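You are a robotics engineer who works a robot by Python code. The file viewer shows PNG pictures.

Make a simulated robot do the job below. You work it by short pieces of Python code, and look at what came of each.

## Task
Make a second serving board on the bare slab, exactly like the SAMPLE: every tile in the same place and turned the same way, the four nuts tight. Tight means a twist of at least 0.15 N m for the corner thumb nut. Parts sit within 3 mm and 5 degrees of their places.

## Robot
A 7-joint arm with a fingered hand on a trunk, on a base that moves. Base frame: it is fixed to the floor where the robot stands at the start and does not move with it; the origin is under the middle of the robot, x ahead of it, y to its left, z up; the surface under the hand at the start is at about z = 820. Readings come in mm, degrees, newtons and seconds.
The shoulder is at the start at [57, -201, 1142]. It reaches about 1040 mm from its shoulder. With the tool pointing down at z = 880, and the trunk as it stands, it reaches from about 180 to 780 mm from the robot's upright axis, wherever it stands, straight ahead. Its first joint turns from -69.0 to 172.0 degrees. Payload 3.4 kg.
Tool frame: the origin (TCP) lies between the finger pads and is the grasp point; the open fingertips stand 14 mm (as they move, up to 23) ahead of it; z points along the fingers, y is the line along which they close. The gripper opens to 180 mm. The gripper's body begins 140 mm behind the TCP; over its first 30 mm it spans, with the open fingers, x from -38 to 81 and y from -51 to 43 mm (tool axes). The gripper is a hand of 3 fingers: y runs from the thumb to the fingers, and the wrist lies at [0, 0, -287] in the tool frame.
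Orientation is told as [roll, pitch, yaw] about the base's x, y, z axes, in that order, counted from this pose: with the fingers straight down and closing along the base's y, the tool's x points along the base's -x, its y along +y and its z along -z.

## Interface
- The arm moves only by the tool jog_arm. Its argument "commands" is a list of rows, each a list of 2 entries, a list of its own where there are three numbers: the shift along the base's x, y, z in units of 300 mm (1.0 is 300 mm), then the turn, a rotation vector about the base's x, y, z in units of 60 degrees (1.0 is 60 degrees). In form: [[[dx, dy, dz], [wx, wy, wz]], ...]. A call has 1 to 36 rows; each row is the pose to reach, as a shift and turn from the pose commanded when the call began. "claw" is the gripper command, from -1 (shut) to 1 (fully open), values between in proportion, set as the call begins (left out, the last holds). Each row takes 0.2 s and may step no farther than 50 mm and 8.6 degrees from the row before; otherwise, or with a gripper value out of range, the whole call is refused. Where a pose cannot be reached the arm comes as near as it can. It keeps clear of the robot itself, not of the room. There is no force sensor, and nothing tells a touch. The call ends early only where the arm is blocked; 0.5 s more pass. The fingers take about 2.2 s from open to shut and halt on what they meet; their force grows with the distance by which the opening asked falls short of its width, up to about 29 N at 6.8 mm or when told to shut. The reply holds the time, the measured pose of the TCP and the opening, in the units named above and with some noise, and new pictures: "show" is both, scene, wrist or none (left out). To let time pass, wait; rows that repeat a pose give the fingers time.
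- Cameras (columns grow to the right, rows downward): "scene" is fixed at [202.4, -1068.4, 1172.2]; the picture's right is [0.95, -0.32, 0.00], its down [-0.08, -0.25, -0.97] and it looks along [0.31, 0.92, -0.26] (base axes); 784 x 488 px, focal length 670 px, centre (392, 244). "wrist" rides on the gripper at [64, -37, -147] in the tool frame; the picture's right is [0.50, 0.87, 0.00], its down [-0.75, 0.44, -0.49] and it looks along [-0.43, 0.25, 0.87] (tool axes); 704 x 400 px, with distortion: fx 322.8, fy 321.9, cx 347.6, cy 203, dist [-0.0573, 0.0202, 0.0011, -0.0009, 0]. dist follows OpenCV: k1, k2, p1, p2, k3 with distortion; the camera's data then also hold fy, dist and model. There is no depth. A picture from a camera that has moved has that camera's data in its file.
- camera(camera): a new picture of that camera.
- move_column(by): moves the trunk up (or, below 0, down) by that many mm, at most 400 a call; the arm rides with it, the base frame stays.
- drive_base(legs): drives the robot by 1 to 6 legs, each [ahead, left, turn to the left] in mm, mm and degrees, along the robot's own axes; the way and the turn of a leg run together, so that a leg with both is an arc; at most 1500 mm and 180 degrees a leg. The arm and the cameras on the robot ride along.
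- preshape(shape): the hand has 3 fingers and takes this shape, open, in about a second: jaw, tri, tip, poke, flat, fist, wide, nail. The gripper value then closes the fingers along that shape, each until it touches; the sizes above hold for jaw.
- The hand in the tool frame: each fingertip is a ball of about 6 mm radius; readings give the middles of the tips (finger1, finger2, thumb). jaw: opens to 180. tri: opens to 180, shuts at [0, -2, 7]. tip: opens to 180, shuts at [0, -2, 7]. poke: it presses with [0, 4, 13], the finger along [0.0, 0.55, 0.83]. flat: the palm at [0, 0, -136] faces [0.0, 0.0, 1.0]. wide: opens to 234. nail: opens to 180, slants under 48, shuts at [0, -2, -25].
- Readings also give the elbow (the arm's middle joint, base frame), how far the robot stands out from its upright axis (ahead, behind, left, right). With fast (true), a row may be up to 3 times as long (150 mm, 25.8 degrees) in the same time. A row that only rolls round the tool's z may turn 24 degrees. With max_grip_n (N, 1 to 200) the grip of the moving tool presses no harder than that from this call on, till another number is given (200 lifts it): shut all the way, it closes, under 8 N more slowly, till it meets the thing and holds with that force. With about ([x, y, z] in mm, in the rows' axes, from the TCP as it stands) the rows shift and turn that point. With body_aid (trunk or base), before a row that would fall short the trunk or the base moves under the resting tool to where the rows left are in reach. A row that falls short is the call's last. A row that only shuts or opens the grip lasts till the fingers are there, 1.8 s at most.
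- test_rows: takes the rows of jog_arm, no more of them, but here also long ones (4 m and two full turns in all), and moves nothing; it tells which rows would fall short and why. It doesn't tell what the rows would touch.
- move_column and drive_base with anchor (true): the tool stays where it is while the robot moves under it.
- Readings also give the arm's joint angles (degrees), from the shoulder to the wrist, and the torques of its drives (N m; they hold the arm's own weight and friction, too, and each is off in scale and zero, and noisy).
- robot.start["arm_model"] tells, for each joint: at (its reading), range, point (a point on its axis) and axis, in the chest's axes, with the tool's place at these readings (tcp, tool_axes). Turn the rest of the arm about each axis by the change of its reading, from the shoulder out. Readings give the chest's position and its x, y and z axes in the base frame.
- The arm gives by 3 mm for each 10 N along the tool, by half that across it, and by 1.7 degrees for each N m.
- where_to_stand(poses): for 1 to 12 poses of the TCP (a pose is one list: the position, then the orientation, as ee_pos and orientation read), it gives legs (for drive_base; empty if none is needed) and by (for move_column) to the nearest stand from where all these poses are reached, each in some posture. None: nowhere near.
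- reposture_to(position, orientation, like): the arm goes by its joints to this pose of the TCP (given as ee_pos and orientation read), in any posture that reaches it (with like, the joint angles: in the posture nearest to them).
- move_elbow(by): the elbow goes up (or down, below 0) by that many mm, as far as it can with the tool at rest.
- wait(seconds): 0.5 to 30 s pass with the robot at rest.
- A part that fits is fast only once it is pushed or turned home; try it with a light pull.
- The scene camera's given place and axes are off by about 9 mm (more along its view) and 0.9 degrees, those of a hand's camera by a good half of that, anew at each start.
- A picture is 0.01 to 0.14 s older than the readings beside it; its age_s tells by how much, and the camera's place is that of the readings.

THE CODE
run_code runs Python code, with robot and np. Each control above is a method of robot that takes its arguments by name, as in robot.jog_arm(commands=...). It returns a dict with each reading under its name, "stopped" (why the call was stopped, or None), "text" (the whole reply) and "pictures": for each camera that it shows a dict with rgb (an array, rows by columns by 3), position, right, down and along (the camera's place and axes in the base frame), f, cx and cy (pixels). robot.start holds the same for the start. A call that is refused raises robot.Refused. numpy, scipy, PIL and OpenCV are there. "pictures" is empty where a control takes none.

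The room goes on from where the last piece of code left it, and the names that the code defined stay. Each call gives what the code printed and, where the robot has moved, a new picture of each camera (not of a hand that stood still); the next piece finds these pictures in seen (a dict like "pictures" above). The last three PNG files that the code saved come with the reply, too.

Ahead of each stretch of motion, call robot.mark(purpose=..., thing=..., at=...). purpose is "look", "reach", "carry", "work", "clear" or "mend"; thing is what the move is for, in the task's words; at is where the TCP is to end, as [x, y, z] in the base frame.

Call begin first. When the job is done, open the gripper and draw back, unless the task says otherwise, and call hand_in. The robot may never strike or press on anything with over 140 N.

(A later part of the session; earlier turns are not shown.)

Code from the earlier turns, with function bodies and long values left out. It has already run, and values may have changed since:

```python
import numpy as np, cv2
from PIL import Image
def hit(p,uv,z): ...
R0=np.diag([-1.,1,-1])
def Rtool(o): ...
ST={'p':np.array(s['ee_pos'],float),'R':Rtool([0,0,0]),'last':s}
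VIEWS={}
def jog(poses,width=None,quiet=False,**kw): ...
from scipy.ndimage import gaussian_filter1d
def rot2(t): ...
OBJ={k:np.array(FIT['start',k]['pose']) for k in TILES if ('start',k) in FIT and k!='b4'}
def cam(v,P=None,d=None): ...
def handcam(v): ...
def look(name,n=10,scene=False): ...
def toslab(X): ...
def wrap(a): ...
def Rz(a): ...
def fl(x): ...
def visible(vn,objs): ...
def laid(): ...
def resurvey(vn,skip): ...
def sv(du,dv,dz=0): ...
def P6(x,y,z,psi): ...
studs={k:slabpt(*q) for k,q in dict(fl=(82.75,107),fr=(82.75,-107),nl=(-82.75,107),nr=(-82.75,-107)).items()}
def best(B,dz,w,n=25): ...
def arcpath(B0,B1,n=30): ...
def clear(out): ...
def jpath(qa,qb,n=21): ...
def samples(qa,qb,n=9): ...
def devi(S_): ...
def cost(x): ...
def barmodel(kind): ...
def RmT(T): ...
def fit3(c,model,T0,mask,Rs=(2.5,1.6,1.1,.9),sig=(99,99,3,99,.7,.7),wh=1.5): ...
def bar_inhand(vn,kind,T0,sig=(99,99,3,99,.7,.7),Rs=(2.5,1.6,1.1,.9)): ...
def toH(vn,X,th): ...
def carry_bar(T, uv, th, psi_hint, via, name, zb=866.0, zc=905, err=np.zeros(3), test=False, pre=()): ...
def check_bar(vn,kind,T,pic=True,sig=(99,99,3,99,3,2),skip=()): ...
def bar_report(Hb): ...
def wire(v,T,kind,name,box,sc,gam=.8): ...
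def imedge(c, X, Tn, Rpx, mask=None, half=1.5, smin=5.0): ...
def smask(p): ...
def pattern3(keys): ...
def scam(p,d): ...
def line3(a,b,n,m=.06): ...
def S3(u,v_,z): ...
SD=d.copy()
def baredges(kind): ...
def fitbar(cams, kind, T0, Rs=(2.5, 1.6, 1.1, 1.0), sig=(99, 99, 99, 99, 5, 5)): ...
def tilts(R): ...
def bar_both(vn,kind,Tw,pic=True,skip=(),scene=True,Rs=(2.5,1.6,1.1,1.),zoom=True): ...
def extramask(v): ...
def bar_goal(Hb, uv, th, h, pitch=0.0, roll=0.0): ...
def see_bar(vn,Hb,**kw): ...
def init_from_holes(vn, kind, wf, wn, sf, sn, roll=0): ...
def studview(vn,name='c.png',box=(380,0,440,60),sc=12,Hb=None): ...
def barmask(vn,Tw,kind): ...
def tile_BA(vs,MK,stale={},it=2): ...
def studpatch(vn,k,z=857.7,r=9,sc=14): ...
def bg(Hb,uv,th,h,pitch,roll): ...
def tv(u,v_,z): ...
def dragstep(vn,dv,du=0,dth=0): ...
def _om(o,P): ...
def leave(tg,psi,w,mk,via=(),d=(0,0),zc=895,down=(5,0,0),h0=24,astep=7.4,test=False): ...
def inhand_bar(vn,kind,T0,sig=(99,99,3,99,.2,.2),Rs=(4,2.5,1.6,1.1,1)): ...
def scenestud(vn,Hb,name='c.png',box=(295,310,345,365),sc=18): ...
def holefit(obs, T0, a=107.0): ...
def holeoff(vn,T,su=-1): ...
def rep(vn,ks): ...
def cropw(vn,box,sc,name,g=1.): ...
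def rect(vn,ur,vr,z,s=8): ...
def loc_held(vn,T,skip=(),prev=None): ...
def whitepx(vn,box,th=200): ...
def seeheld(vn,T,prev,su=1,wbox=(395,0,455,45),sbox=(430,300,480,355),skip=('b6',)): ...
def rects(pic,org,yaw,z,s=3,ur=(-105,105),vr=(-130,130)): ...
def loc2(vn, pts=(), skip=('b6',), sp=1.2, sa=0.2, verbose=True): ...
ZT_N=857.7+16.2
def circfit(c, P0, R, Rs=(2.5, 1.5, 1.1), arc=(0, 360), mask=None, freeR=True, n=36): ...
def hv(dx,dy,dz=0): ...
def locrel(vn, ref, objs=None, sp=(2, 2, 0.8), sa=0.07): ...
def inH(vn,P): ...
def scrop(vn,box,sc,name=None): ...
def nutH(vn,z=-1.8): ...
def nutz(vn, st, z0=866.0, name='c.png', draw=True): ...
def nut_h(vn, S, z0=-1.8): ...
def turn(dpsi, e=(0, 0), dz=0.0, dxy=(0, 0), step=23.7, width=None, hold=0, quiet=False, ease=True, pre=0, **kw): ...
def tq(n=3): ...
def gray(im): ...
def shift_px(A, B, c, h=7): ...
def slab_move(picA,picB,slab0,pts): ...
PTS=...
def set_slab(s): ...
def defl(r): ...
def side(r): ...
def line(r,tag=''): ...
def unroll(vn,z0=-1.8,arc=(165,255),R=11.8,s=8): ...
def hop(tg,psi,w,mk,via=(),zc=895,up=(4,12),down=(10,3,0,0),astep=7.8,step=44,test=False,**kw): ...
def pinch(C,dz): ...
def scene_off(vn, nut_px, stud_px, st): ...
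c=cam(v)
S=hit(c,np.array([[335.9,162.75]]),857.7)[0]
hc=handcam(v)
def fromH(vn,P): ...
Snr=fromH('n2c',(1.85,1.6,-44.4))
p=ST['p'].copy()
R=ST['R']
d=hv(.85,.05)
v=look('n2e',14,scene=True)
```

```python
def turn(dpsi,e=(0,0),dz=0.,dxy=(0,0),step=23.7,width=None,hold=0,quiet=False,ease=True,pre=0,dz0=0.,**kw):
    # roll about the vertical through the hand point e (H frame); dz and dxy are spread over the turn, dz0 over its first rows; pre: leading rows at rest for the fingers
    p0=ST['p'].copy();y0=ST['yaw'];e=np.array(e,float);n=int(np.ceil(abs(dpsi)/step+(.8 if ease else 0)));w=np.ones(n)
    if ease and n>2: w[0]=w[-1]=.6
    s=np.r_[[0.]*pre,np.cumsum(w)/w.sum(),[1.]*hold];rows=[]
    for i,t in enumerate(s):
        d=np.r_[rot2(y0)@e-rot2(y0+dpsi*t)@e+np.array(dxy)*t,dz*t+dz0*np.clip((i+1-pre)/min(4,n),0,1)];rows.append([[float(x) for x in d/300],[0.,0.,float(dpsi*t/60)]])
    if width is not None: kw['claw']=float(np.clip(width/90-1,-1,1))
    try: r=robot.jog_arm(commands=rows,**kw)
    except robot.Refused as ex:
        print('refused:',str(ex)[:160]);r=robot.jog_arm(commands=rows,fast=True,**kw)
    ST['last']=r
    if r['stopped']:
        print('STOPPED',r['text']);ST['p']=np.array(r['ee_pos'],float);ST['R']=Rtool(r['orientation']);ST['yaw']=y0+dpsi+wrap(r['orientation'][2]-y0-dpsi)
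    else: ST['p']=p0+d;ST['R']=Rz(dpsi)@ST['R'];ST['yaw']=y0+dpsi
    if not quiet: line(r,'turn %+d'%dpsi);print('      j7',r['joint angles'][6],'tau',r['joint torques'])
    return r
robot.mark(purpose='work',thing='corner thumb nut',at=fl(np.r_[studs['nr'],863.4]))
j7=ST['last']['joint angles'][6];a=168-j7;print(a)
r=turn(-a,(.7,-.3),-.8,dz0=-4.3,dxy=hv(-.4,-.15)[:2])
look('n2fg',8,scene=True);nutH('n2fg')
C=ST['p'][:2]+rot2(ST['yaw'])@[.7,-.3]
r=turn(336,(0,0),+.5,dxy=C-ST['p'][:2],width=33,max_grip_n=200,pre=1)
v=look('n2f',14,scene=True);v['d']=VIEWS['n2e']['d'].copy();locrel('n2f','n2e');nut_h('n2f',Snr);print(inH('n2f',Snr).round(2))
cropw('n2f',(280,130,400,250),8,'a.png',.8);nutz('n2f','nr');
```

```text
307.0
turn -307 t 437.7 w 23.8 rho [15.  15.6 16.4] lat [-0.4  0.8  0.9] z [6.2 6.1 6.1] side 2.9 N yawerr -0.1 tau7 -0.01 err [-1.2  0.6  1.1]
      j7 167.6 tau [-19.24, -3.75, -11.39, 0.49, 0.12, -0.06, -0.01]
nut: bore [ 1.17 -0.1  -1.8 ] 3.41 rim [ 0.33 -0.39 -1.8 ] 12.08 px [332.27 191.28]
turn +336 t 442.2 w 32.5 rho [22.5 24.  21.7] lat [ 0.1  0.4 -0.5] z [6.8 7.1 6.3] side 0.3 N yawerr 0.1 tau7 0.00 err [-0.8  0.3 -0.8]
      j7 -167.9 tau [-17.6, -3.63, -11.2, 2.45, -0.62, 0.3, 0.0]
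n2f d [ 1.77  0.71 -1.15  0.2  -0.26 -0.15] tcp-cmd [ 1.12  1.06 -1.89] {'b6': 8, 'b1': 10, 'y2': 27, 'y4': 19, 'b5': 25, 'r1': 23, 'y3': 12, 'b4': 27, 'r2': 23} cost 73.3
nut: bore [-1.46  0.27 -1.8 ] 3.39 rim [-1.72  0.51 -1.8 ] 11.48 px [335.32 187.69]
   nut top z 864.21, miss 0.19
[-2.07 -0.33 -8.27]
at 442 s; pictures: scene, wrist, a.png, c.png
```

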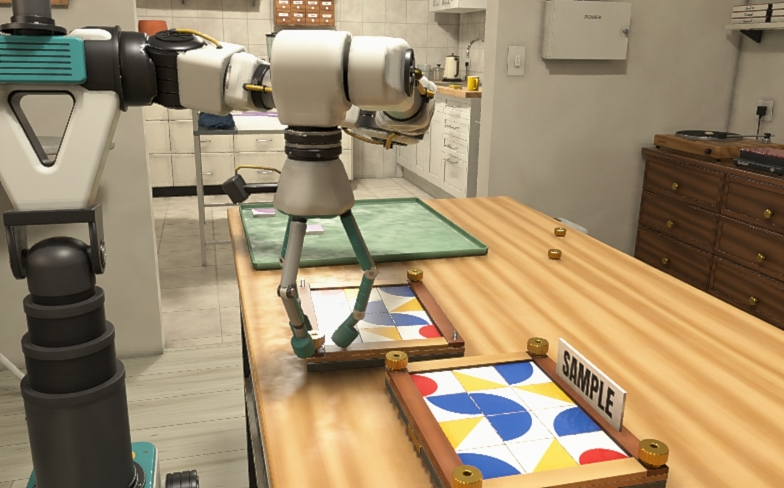

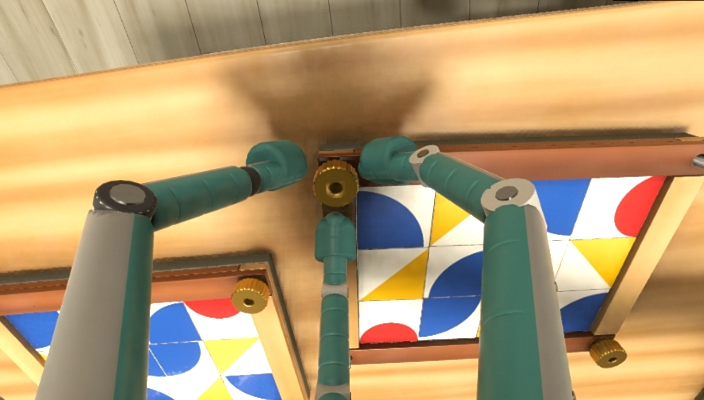

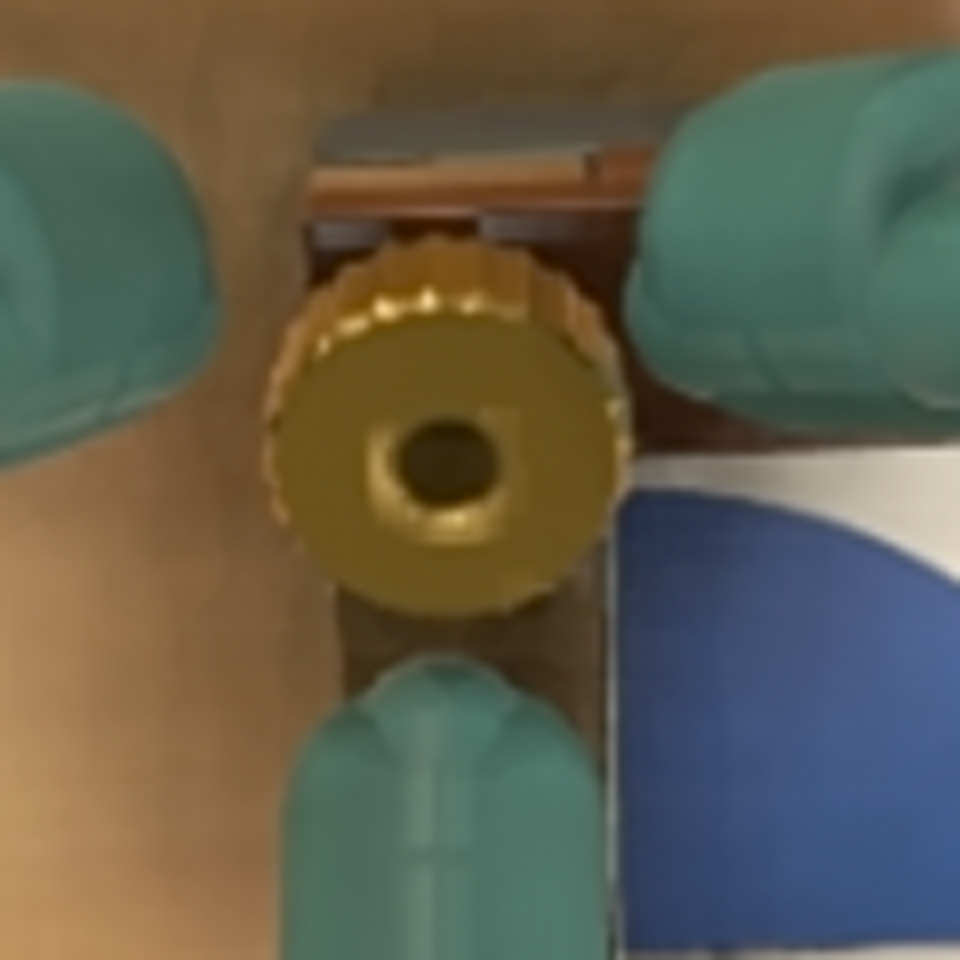

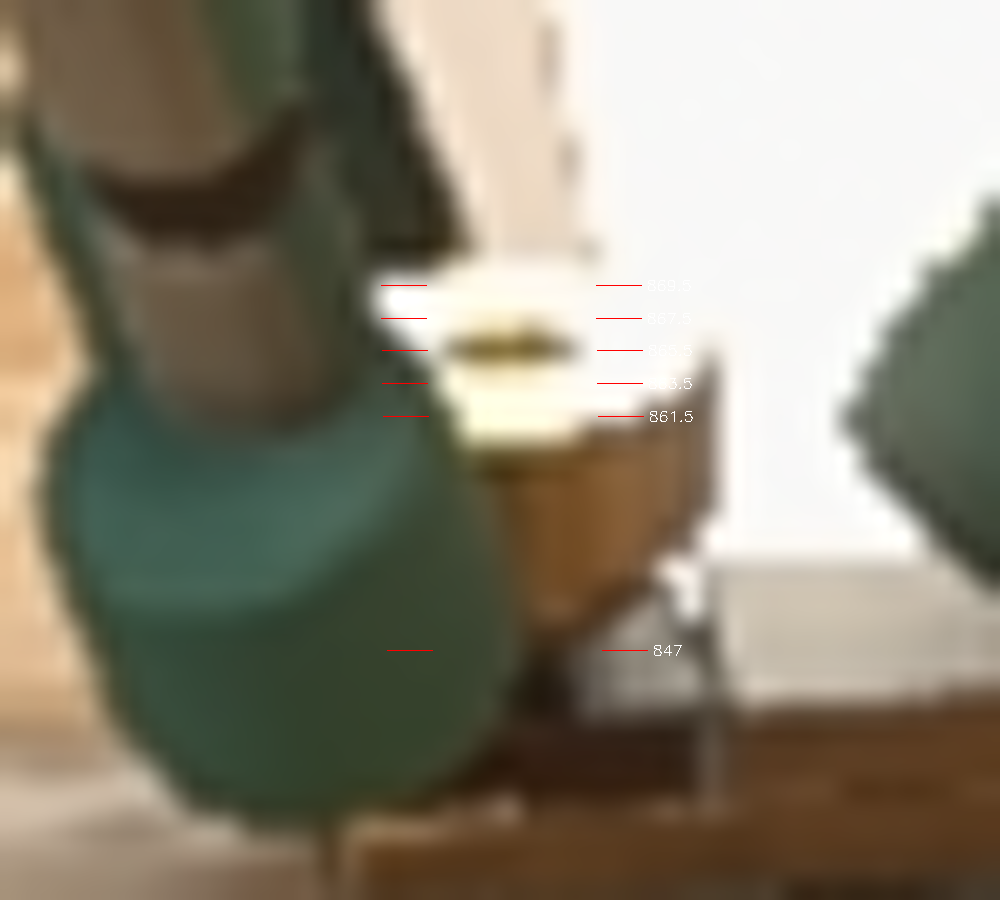

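```python
def stroke(k,prev,S,corr,a=336,dz=-.93,ref=None):
    # grip, one clockwise stroke, open, wind back, measure
    d=hv(*corr)
    if np.hypot(*corr)>.45: p=ST['p']+d;jog([(p,ST['R'])],26,quiet=True)
    r=turn(-a,(0,0),dz,width=17,max_grip_n=9,pre=1)
    if r['stopped'] or defl(r)[1][:2].mean()>1.8 or side(r)>7: print('resistance');return None
    r=turn(a,(0,0),0,width=33,max_grip_n=200,pre=1,quiet=True)
    v=look(k,14,scene=True);locrel(k,prev);z=nut_h(k,S);q=inH(k,np.r_[S[:2],z]);print('   nut top in hand',q.round(2));return z,q
q=inH('n2f',np.r_[Snr[:2],864.2]);print(q.round(2));prev='n2f';ims=[nutz('n2f','nr',name=None)[200:750,330:730]]
corr=(-1.45,.2)
for k in('n2g','n2h','n2i'):
    o=stroke(k,prev,Snr,corr)
    if o is None: break
    prev=k;C1,C2=nutH(k);corr=(C1[0]-.4,C1[1]) if np.hypot(C1[0]-.4,C1[1])>1.1 else (0,0);ims.append(nutz(k,'nr',name=None)[200:750,330:730])
Image.fromarray(np.hstack(ims)).save('c.png')
```

```text
[-2.09 -0.26 -0.22]
turn -336 t 447.3 w 19.7 rho [15.5 13.6 16.5] lat [ 1.4 -0.9  0.2] z [7.2 7.5 7.7] side 2.3 N yawerr -0.2 tau7 -0.01 err [ 2.2  1.2 -0.6]
      j7 168.0 tau [-19.12, -2.38, -11.4, 0.67, -0.18, -0.21, -0.01]
n2g d [ 0.53  1.96 -1.59  0.29 -0.18 -0.16] tcp-cmd [ 1.25  2.34 -1.83] {'b1': 11, 'y2': 27, 'y4': 17, 'b5': 27, 'r1': 23, 'y3': 12, 'b4': 25, 'r2': 23} cost 62.0
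nut: bore [ 0.73 -0.94 -1.8 ] 3.37 rim [ 0.38 -0.69 -1.8 ] 11.5 px [331.27 189.94]
   nut top z 863.38, miss 0.25
   nut top in hand [ 0.07 -1.52 -0.15]
nut: bore [ 0.73 -0.94 -1.8 ] 3.37 rim [ 0.38 -0.69 -1.8 ] 11.5 px [331.27 189.94]
turn -336 t 456.3 w 21.7 rho [14.9 15.5 16.7] lat [-0.  -0.5  0.2] z [6.4 5.8 6.7] side 1.0 N yawerr 0.0 tau7 0.06 err [-0.1  1.5 -0.6]
      j7 167.2 tau [-19.05, -2.09, -11.49, 1.07, -0.4, 0.12, 0.06]
n2h d [ 1.09  1.19 -1.94  0.27 -0.22 -0.16] tcp-cmd [ 1.07  2.62 -1.9 ] {'b1': 11, 'y2': 27, 'y4': 18, 'b5': 26, 'r1': 23, 'y3': 14, 'b4': 25, 'r2': 23} cost 63.8
nut: bore [ 1.08 -1.04 -1.8 ] 3.39 rim [ 0.76 -0.83 -1.8 ] 11.38 px [330.78 190.37]
   nut top z 862.45, miss 0.25
   nut top in hand [ 0.38 -1.63 -0.08]
nut: bore [ 1.08 -1.04 -1.8 ] 3.39 rim [ 0.76 -0.83 -1.8 ] 11.38 px [330.78 190.37]
turn -336 t 466.1 w 19.7 rho [15.7 14.8 15.2] lat [0.5 0.1 0.2] z [6.6 7.6 7.1] side 1.7 N yawerr 0.0 tau7 0.16 err [-0.5  1.3 -1.1]
      j7 167.2 tau [-18.79, 0.69, -11.33, 2.1, -1.14, 0.4, 0.16]
n2i d [ 1.44  0.38 -1.86  0.22 -0.23 -0.11] tcp-cmd [ 0.32  1.99 -1.46] {'b6': 8, 'b1': 10, 'y2': 27, 'y4': 20, 'b5': 25, 'r1': 23, 'y3': 13, 'b4': 26, 'r2': 23} cost 69.5
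nut: bore [ 0.38  0.89 -1.8 ] 3.39 rim [ 0.5   1.11 -1.8 ] 11.1 px [334.67 190.95]
   nut top z 861.57, miss 0.25
   nut top in hand [-0.12  0.37 -0.49]
nut: bore [ 0.38  0.89 -1.8 ] 3.39 rim [ 0.5   1.11 -1.8 ] 11.1 px [334.67 190.95]
at 471 s; pictures: scene, wrist, c.png
```

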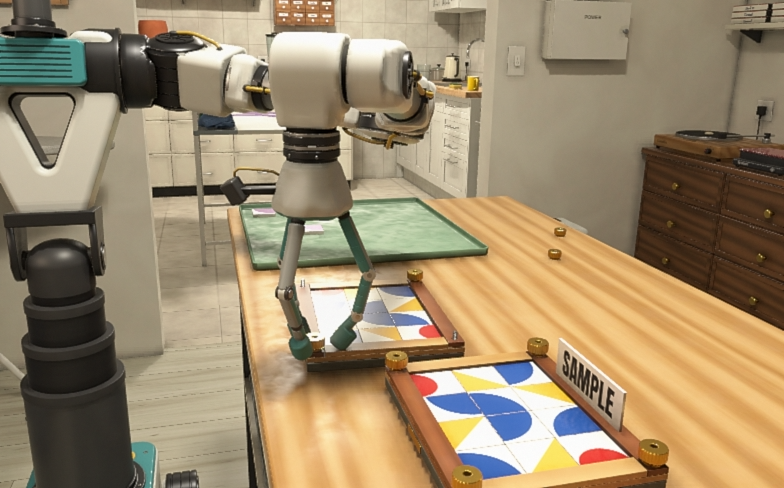

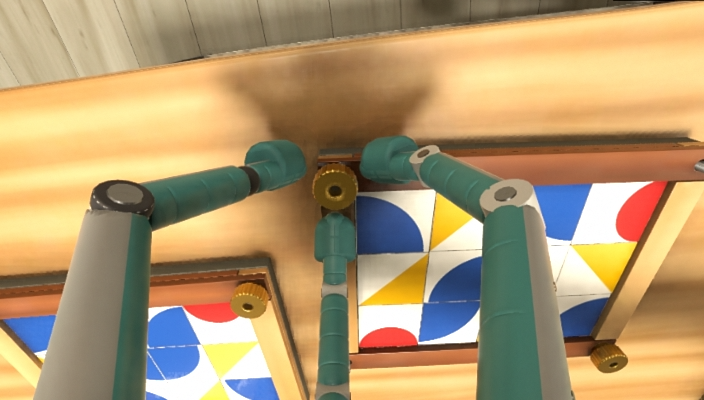

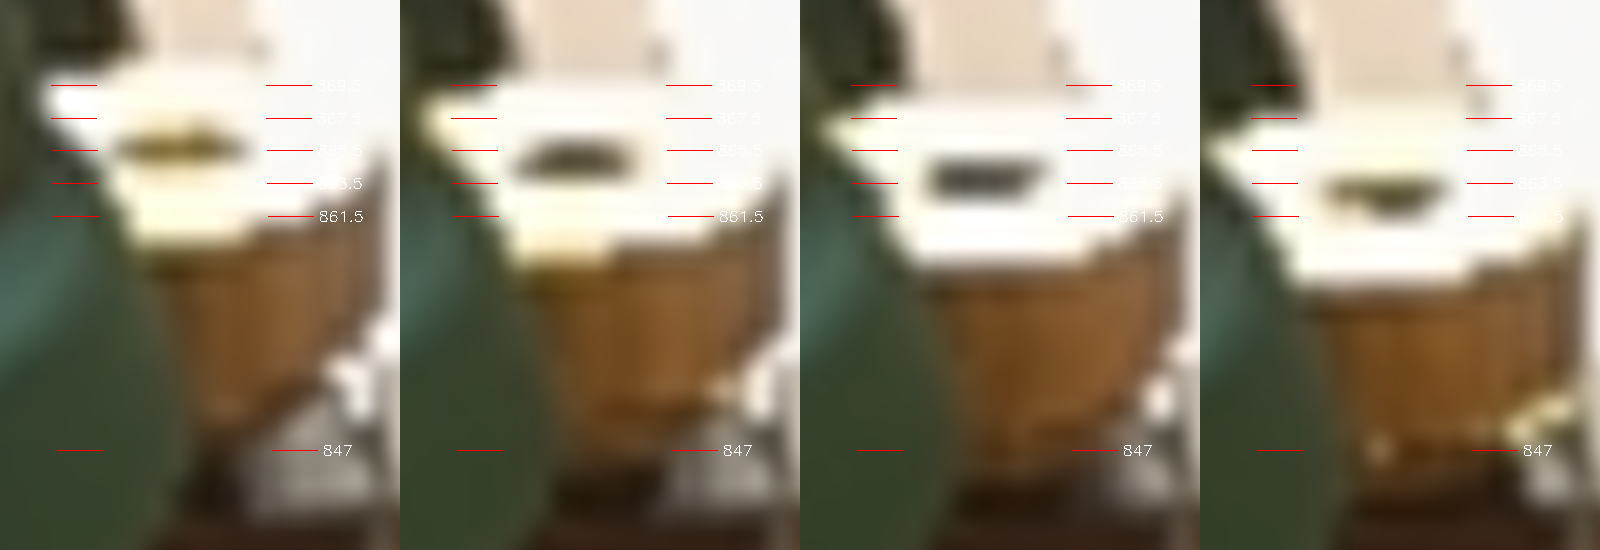

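```python
def seatturn(tag,segs,dz=-.12,corr=(0,0)):
    # clockwise in parts, with a fixed opening, till the nut resists
    if np.hypot(*corr)>.45: jog([(ST['p']+hv(*corr),ST['R'])],26,quiet=True)
    for i,a in enumerate(segs):
        kw=dict(width=17,max_grip_n=200,pre=1) if i==0 else {}
        r=turn(-a,(0,0),dz*a/84,quiet=True,ease=False,step=21.1,**kw);line(r,'%s %d'%(tag,sum(segs[:i+1])))
        ye=wrap(r['orientation'][2]-ST['yaw']);sc=(r['joint torques'][6]-.04)/.055+ye/.13+defl(r)[1][:2].mean()/.55+(side(r)-1.5)/1.5
        if r['stopped'] or sc>6: print('   seat felt, score %.1f'%sc);return True
    return False
ok=seatturn('n2',[84,84,84,84],corr=(0,.6));print(ok,ST['last']['joint angles'][6])
look('n2j',4,scene=True);cropw('n2j',(285,135,385,235),8,'a.png',.8);
```

```text
n2 84 t 473.9 w 22.1 rho [15.1 14.7 13.9] lat [-0.5  0.1  0.6] z [5.9 6.6 6.3] side 3.0 N yawerr -0.1 tau7 0.03 err [-1.7  1.3 -1.2]
n2 168 t 475.3 w 22.3 rho [14.4 14.7 13.9] lat [0.7 0.1 0.6] z [5.6 6.6 6.3] side 2.6 N yawerr 0.2 tau7 0.04 err [-1.2  1.7 -1.2]
n2 252 t 476.7 w 22.4 rho [15.6 13.8 13.9] lat [2.6 3.  0.6] z [6.4 5.2 6.3] side 2.9 N yawerr 0.2 tau7 0.12 err [-0.1  1.  -1. ]
   seat felt, score 9.0
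True 83.4
at 477 s; pictures: scene, wrist, a.png
```

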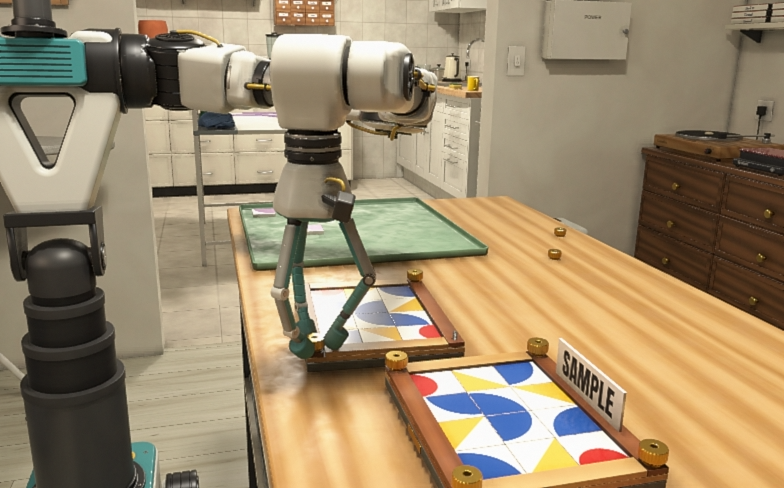

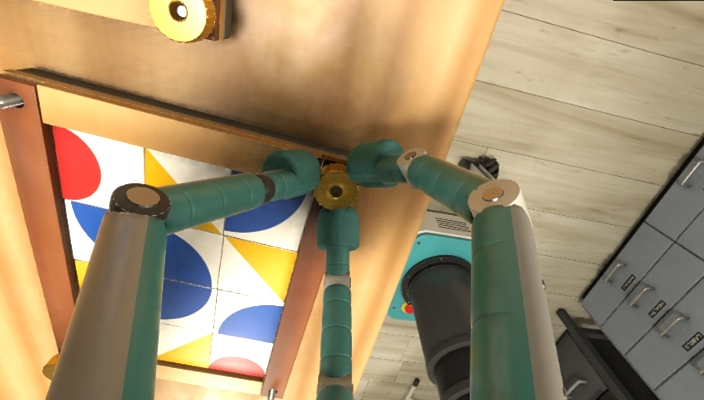

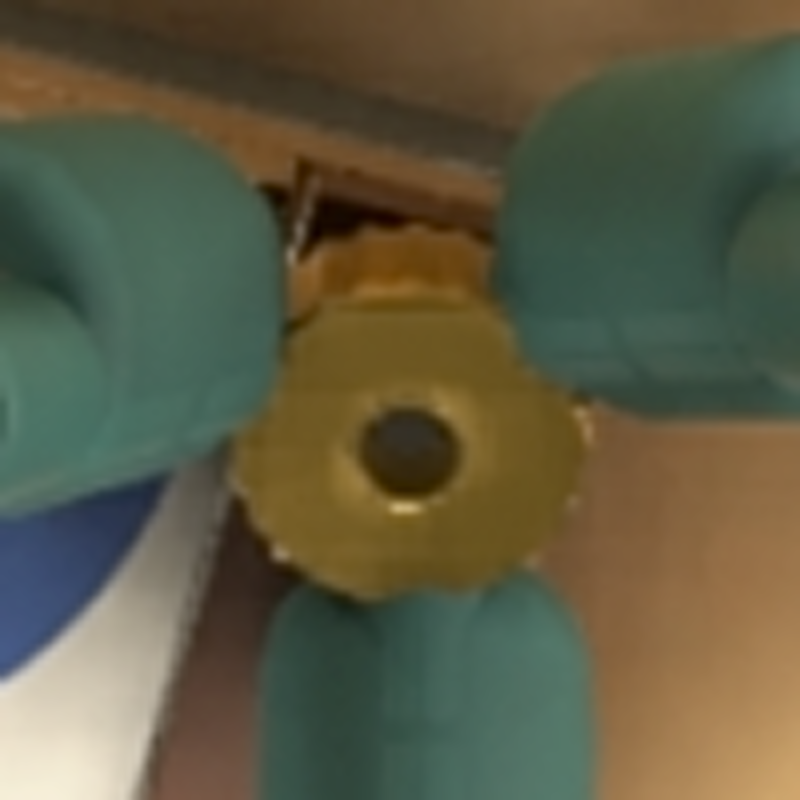

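```python
def knurl(k):
    im,a,zz=unroll(k,arc=(180,240));psi=VIEWS[k]['ori'][2];g=im[(zz>-8)&(zz<-2)].mean((0,2));g=g-gaussian_filter1d(g,60);w=np.hanning(len(g))
    z=(g*w*np.exp(-1j*24*np.radians(a+psi))).sum()/w.sum();return abs(z),-np.degrees(np.angle(z))/24
def tighten(tag,n=4,a=10,e=(0,0)):
    look(tag+'0',3);ims=[cropw(tag+'0',(285,135,385,235),4,None,.8)];print('   knurl %.1f %.1f'%knurl(tag+'0'));T=[]
    for i in range(n):
        if ST['last']['joint angles'][6]+a>170: print('wrist at its end');break
        r=turn(-a,e,0,step=a+.1,ease=False,quiet=True);line(r,'%s %d'%(tag,a*(i+1)));k=tag+str(i+1);look(k,3);ims.append(cropw(k,(285,135,385,235),4,None,.8));print('   knurl %.1f %.1f'%knurl(k))
        T.append(((r['joint torques'][6]-.03)*.6+wrap(r['orientation'][2]-ST['yaw'])/1.7*.4))
        if defl(r)[1].max()>6.5 or side(r)>7.5 or (len(T)>1 and np.mean(T[-2:])>.25): break
    print('twist estimates',np.round(T,2));return ims
def sheet(ims,name='a.png',n=3):
    ims=list(ims)
    while len(ims)%n: ims.append(ims[-1]*0)
    Image.fromarray(np.vstack([np.hstack(ims[i:i+n]) for i in range(0,len(ims),n)])).save(name)
ims=tighten('t2_',4);sheet(ims)
```

```text
knurl 0.4 2.3
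t2_ 10 t 477.8 w 22.3 rho [15.2 14.3 13.9] lat [0.6 1.  0.6] z [6.4 6.6 6.3] side 2.6 N yawerr 0.0 tau7 0.23 err [-0.2  0.6 -1.1]
   knurl 0.2 -0.2
t2_ 20 t 478.7 w 22.3 rho [15.8 14.3 13.9] lat [-2.8  1.   0.6] z [6.3 6.6 6.3] side 3.1 N yawerr 0.2 tau7 0.20 err [-0.2  0.5 -1.1]
   knurl 0.6 5.9
t2_ 30 t 479.6 w 22.6 rho [15.5 14.3 13.9] lat [0.3 2.7 0.6] z [6.1 5.6 6.3] side 4.0 N yawerr 0.3 tau7 0.29 err [ 0.   1.1 -1.2]
   knurl 1.7 0.3
t2_ 40 t 480.5 w 22.5 rho [15.4 14.3 13.9] lat [1.4 2.7 0.6] z [6.  5.6 6.3] side 3.2 N yawerr 0.4 tau7 0.22 err [-0.4  0.6 -1.1]
   knurl 1.3 -6.3
twist estimates [0.12 0.15 0.23 0.21]
at 480 s; pictures: scene, wrist, a.png
```

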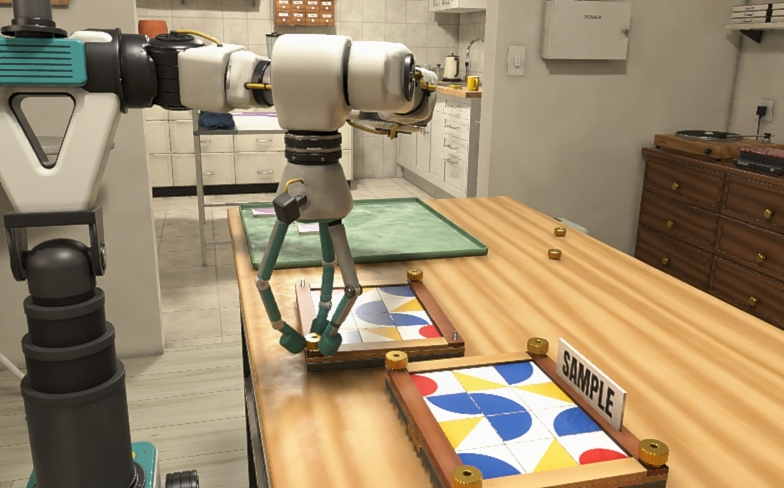

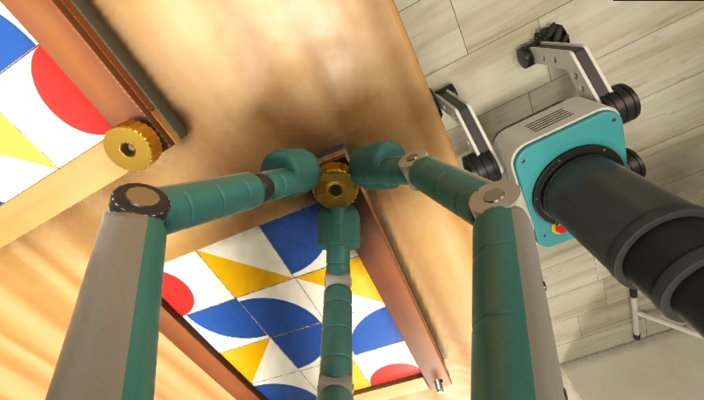

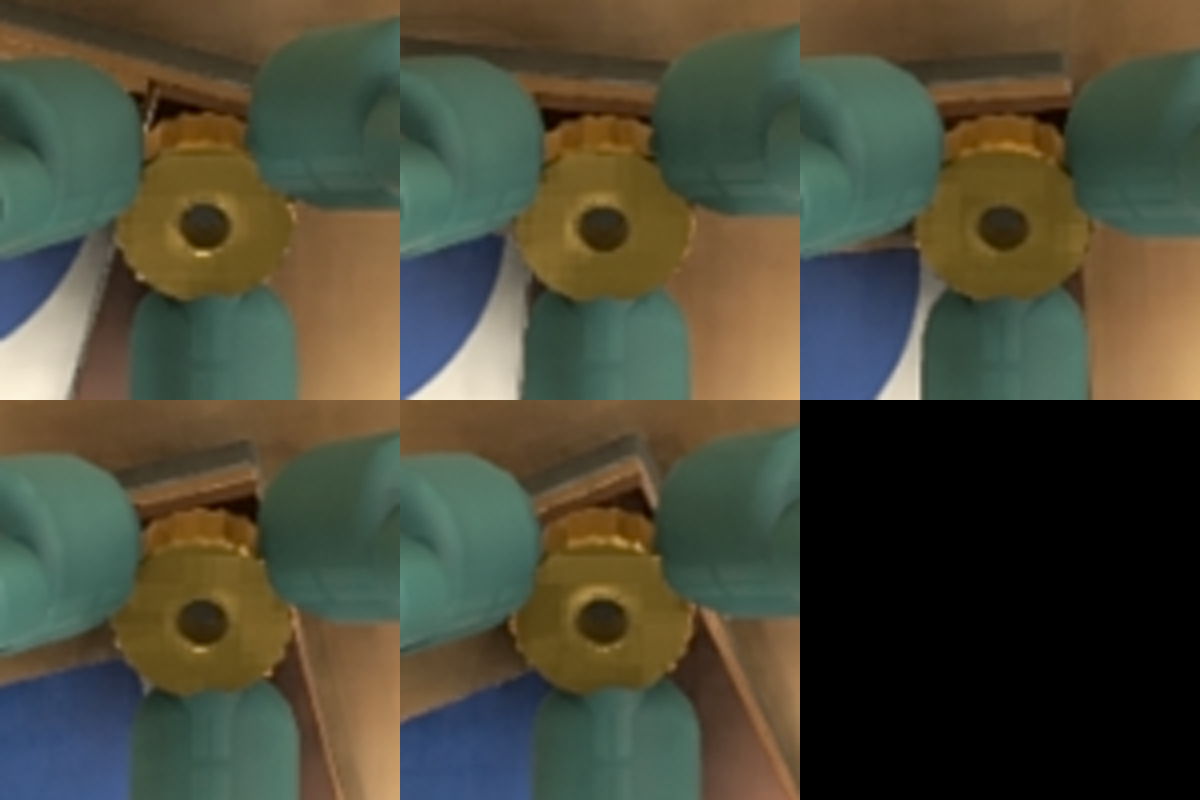

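```python
ims=tighten('t2b_',3);sheet(ims,n=4)
```

```text
knurl 1.3 -6.3
t2b_ 10 t 481.4 w 22.0 rho [14.4 13.9 15.3] lat [ 2.4  2.5 -0.2] z [5.1 5.9 6. ] side 2.6 N yawerr 0.3 tau7 0.31 err [-0.8  2.9 -0.4]
   knurl 0.9 -7.1
t2b_ 20 t 482.3 w 22.0 rho [13.7 13.9 15.3] lat [ 2.   2.5 -0.2] z [5.1 5.9 6. ] side 2.6 N yawerr 0.4 tau7 0.44 err [-1.1  2.9 -0.5]
   knurl 1.5 -0.6
twist estimates [0.24 0.34]
at 482 s; pictures: scene, wrist, a.png
```

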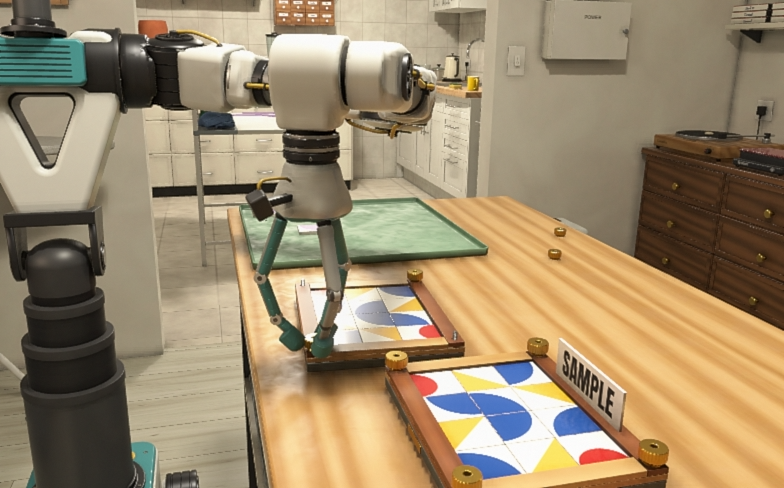

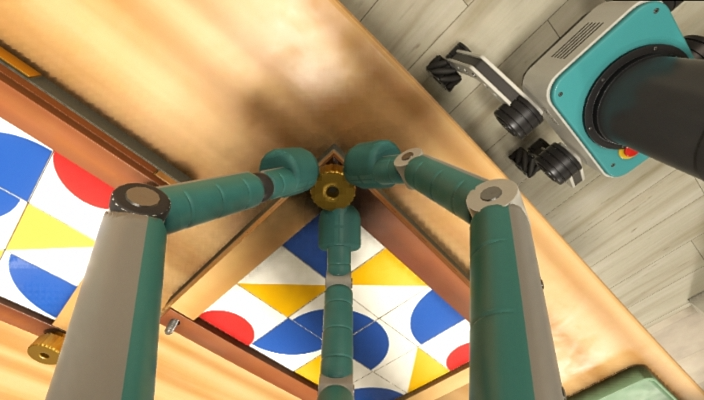

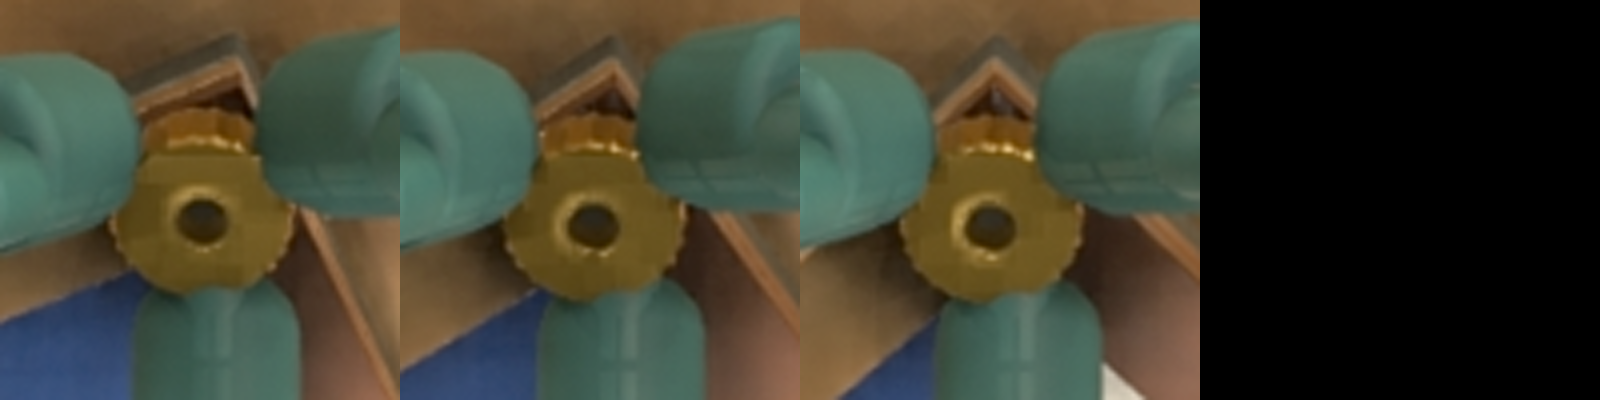

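```python
robot.mark(purpose='clear',thing='corner thumb nut',at=fl(ST['p']+[0,0,20]))
r=jog([(ST['p'].copy(),ST['R'])],37,max_grip_n=200,quiet=True);line(r,'open');look('n2k',6,scene=True)
s2=slab_move(VIEWS['n1v']['scene'],VIEWS['n2k']['scene'],OBJ['slab'],[PTS[i] for i in(0,2,4,5,7)]);print((s2-OBJ['slab']).round(2))
tg=np.array([840.5-1.,-78.5,840.])
r=hop(tg,-185,None,('reach','corner thumb nut',tg),via=[(600,-235)],zc=900)
v=look('n3a',12,scene=True);v['d']=np.zeros(6);cropw('n3a',(255,110,425,270),6,'a.png',.8)
zt=835.2-cam(v)['tcp'][2];print(zt);C1,C2=nutH('n3a',zt)
```

```text
open t 483.4 w 37.9 rho [24.1 24.  23.9] lat [-0.3  0.6  0.3] z [5.7 7.3 7. ] side 0.4 N yawerr 0.2 tau7 0.06 err [-0.6 -0.5  0.8]
[([0.0, -0.38], 0.94), ([0.0, 0.0], 0.98), ([0.12, 0.0], 1.0), ([0.12, 0.0], 0.99), ([0.12, 0.0], 0.99)] res [0.09, 0.35, 0.07, -0.03, -0.06, -0.03, -0.04, -0.02, -0.05, -0.03]
[ 0.13  0.05 -0.01]
t 489.4 ee [841.2, -76.6, 840.4] ori [0.2, 0.0, 175.0] err [1.7 1.9 0.4] w 35.9 stop None
   tips [[21.9, 12.5, 6.7], [-20.3, 12.3, 8.3], [0.6, -25.0, 8.6]] q [109.0, 74.7, 85.6, 56.2, -96.3, -85.6, 52.3] tau [-0.9, -5.39, -10.19, 0.63, -0.64, 0.22, 0.0]
-5.2872780615864485
nut: bore [ 1.85  1.87 -5.29] 3.73 rim [ 2.26  2.08 -5.29] 11.12 px [335.09 190.89]
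at 489 s; pictures: scene, wrist, a.png
```

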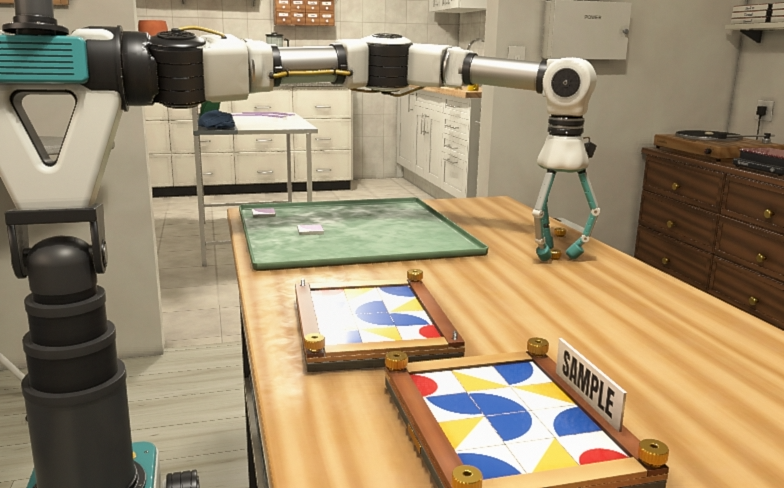

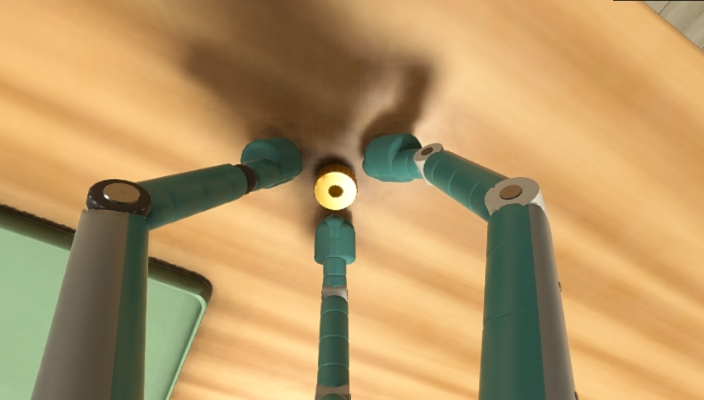

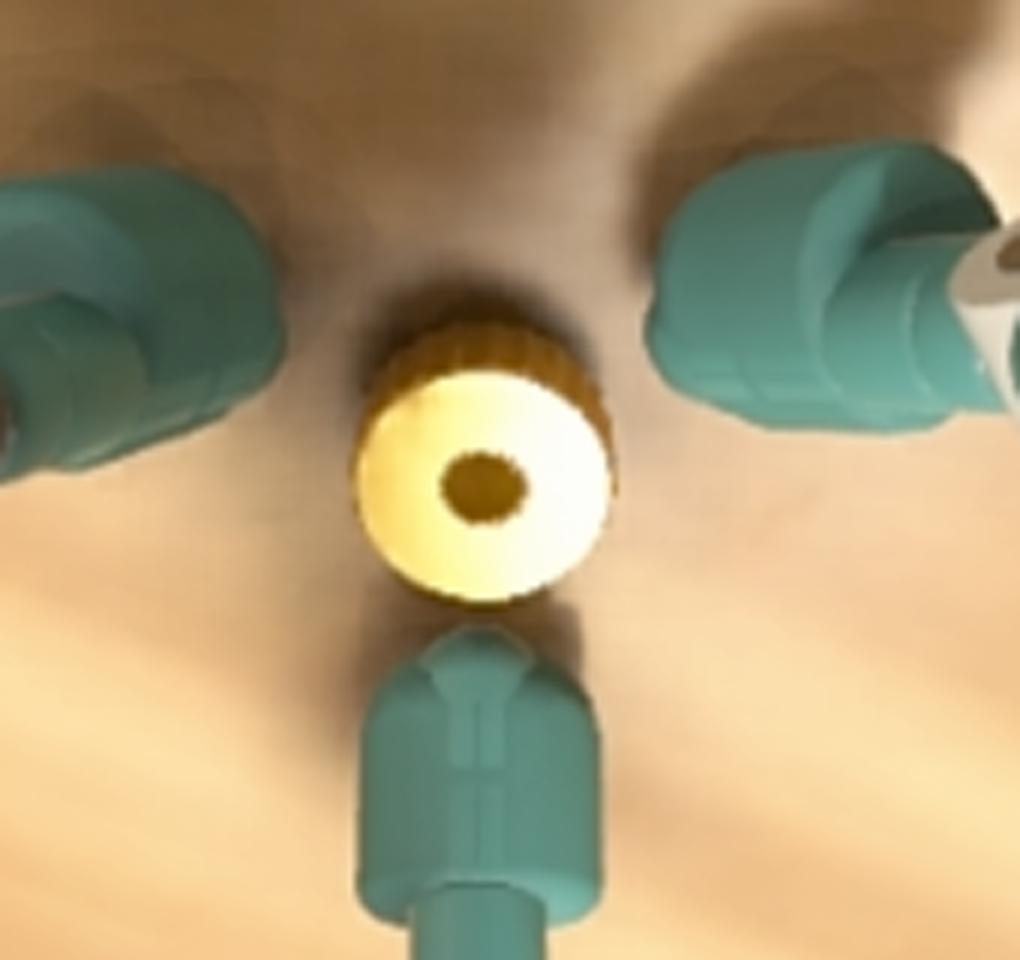

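```python
r=pinch((1.7,1.7),-3.1);print(r['ee_pos']);look('n3b',8);nutH('n3b')
tg=np.r_[studs['fr']-[.3,.6],ZT_N+29]
r=hop(tg,-20,None,('carry','corner thumb nut',np.r_[studs['fr'],867]),via=[(680,-235)],zc=910,down=(3,0,0))
v=look('n3c',14,scene=True);cropw('n3c',(280,115,400,235),8,'a.png',.8);scrop('n3c',(420,270,490,350),12,'c.png');nutH('n3c');
```

```text
pinched t 492.0 w 20.7 rho [15.2 14.8 16.3] lat [-0.3  0.4 -0.1] z [7.1 6.8 6.4] side 0.4 N yawerr 0.0 tau7 0.02 err [2.6 0.9 0.1]
[840.4, -79.0, 837.0]
nut: bore [ 1.12  0.17 -1.8 ] 3.74 rim [ 1.3   0.39 -1.8 ] 11.25 px [332.78 191.44]
t 498.4 ee [505.1, -404.5, 903.8] ori [-0.1, 0.1, -20.2] err [-0.5 -0.2  0.9] w 19.9 stop None
   tips [[12.7, 6.9, 6.8], [-13.1, 6.6, 6.3], [0.5, -16.3, 6.7]] q [107.9, 114.0, 64.1, 68.6, -79.6, -103.5, -162.1] tau [-16.12, -2.34, -10.36, 3.36, -0.8, 0.21, 0.05]
nut: bore [ 1.21 -0.85 -1.8 ] 3.36 rim [ 1.22 -0.82 -1.8 ] 11.31 px [330.98 190.72]
at 498 s; pictures: scene, wrist, a.png, c.png
```

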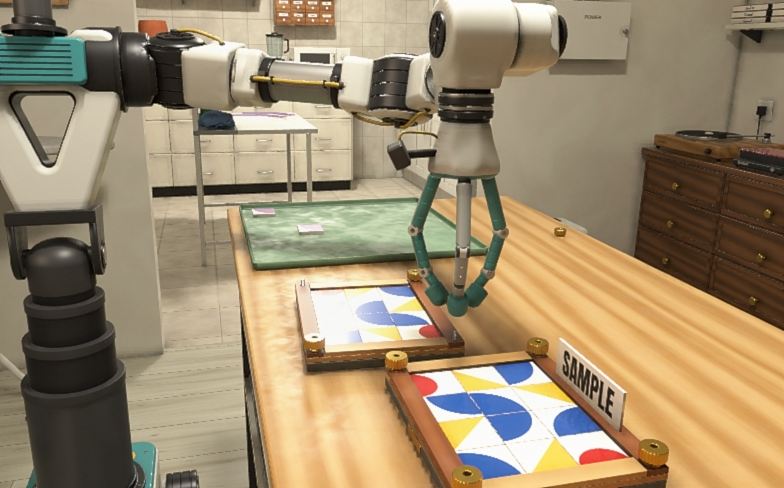

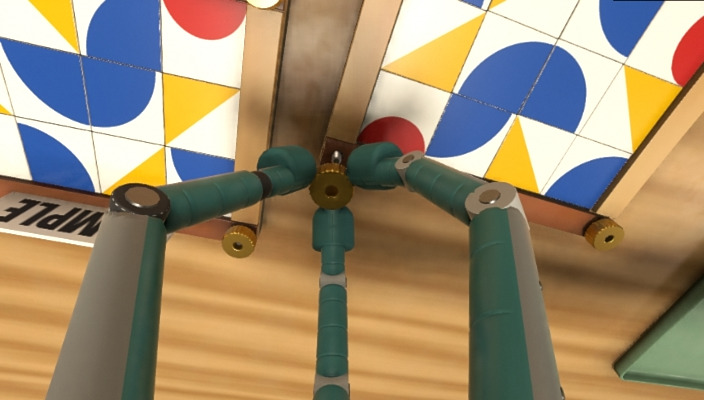

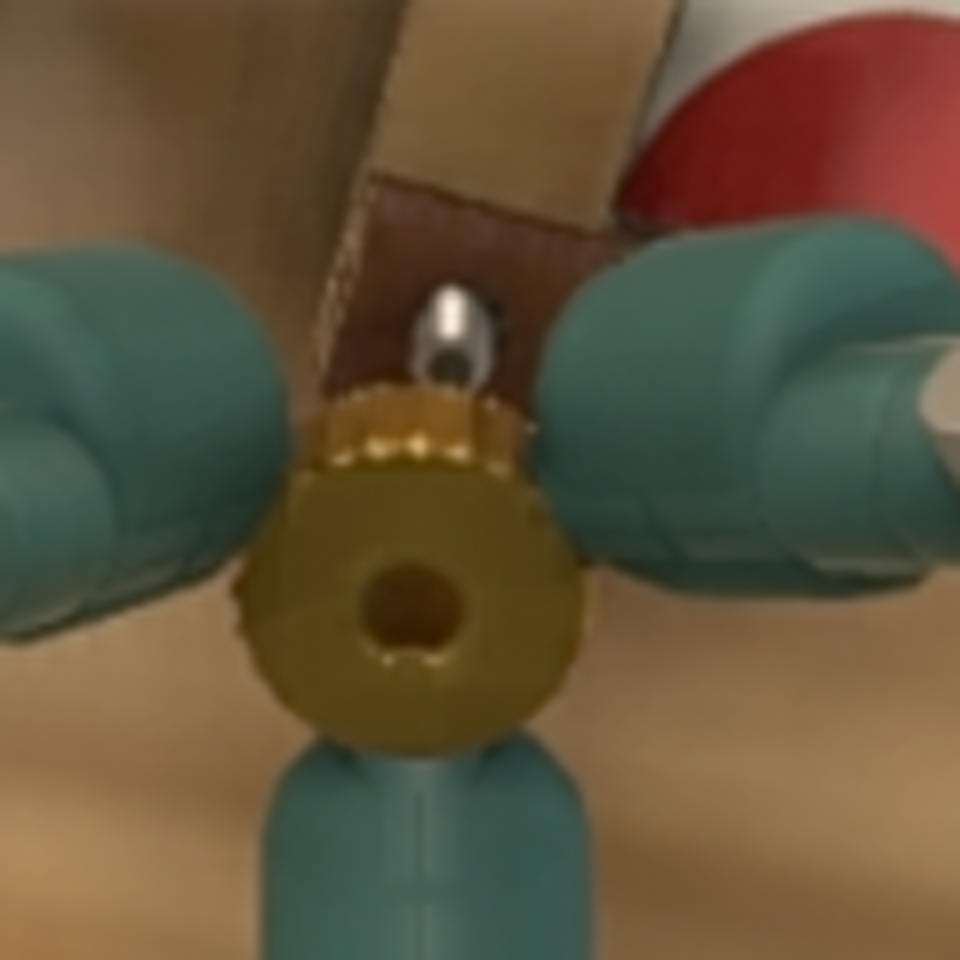

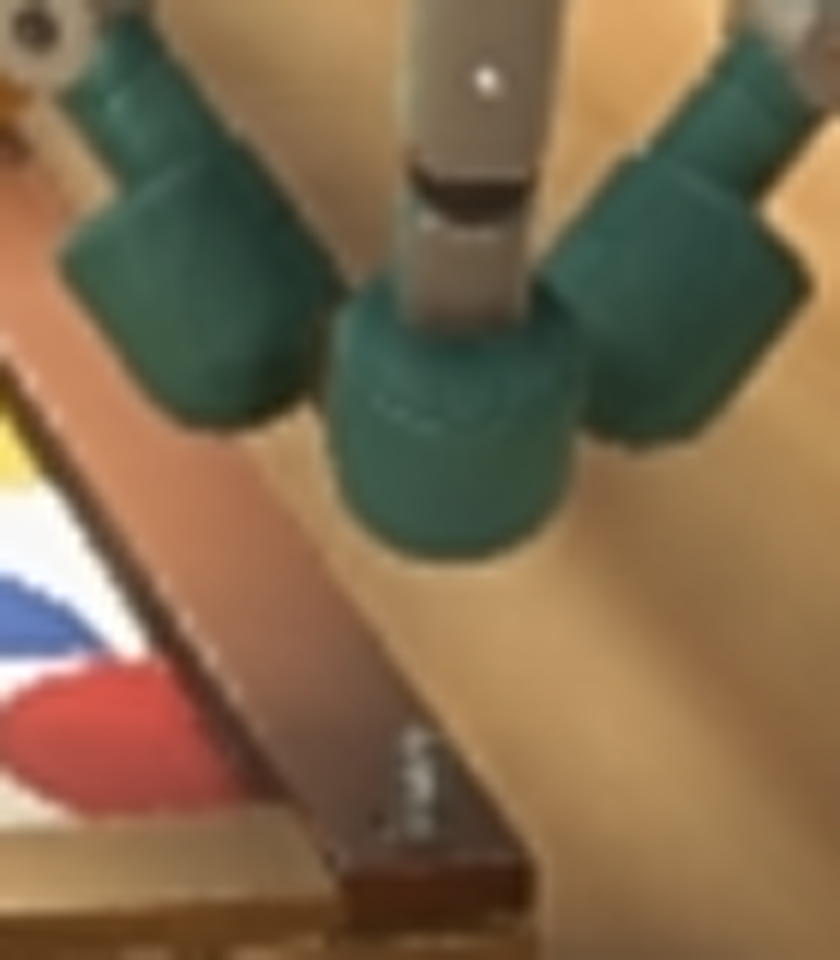

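```python
v=VIEWS['n3c'];v['d']=np.zeros(6);F=loc2('n3c',skip=(),sa=.12);c=cam(v);px=np.array([[335.75,160.9]])
S=hit(c,px,857.7)[0];print('by ray',toslab(S).round(2),inH('n3c',S).round(2),'model',inH('n3c',np.r_[studs['fr'],857.7]).round(2))
hc=handcam(v);print([hit(hc,px,z)[0].round(2).tolist() for z in(-43,-45,-47)])
# the thumb's and the fingers' mid line in the scene picture against the stud
scene_off('n3c',(420+452/12-.5,270+450/12-.5),(420+421/12-.5,270+735/12-.5),'fr');scene_off('n3c',(420+436/12-.5,270+275/12-.5),(420+421/12-.5,270+735/12-.5),'fr')
```

```text
n3c d [-1.34  0.65 -1.    0.07 -0.35 -0.35] tcp-cmd [-1.83  0.28 -0.16] ori [  0.17  -0.19 -20.58] {'b2': 22, 'b6': 19, 'b1': 14, 'y2': 27, 'y4': 26, 'y1': 19, 'b5': 26, 'r1': 16, 'b3': 15, 'r2': 12} cost 119.6
by ray [  82.03 -106.82] [  0.99   0.93 -45.04] model [  1.73   0.92 -45.05]
[[0.25, 0.57, -43.0], [0.97, 0.92, -45.0], [1.69, 1.28, -47.0]]
scene: nut is 1.70 to the right of the stud, its top 30.11 above the tip; right in H = [ 1.   -0.08] stud vs model -0.52 0.72
scene: nut is -0.63 to the right of the stud, its top 48.08 above the tip; right in H = [ 1.   -0.08] stud vs model -0.52 0.72
at 498 s; pictures: none, as the robot has not moved
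```

```python
Sfr=fromH('n3c',(.8,.87,-45.2));p=ST['p'].copy();R=ST['R'];d=hv(-.4,1.65)
r=jog([(p+d*.5+[0,0,-8],R),(p+d+[0,0,-18],R),(p+d+[0,0,-26],R),(p+d+[0,0,-26],R)])
v=look('n3d',14,scene=True);locrel('n3d','n3c');print('stud in hand',inH('n3d',Sfr).round(2));nutH('n3d');scrop('n3d',(430,295,480,350),18,'c.png');
```

```text
t 499.7 ee [504.3, -401.3, 877.5] ori [-0.1, 0.1, -20.2] err [-1.4  1.3  0.6] w 19.9 stop None
   tips [[12.7, 6.9, 6.8], [-13.1, 6.6, 6.3], [0.5, -16.3, 6.7]] q [110.7, 113.1, 64.6, 69.8, -80.2, -100.4, -162.5] tau [-16.14, -3.75, -10.7, 2.75, -0.84, 0.23, 0.03]
n3d d [ 0.1   0.75 -0.66  0.04 -0.33 -0.33] tcp-cmd [-1.26  1.86 -0.12] {'b2': 22, 'b6': 25, 'b1': 14, 'y2': 27, 'y4': 23, 'y1': 12, 'b5': 19, 'r1': 13, 'b3': 13} cost 97.7
stud in hand [  1.33  -2.38 -19.23]
nut: bore [ 1.24 -0.91 -1.8 ] 3.39 rim [ 1.36 -0.81 -1.8 ] 11.21 px [330.85 190.72]
at 500 s; pictures: scene, wrist, c.png
```

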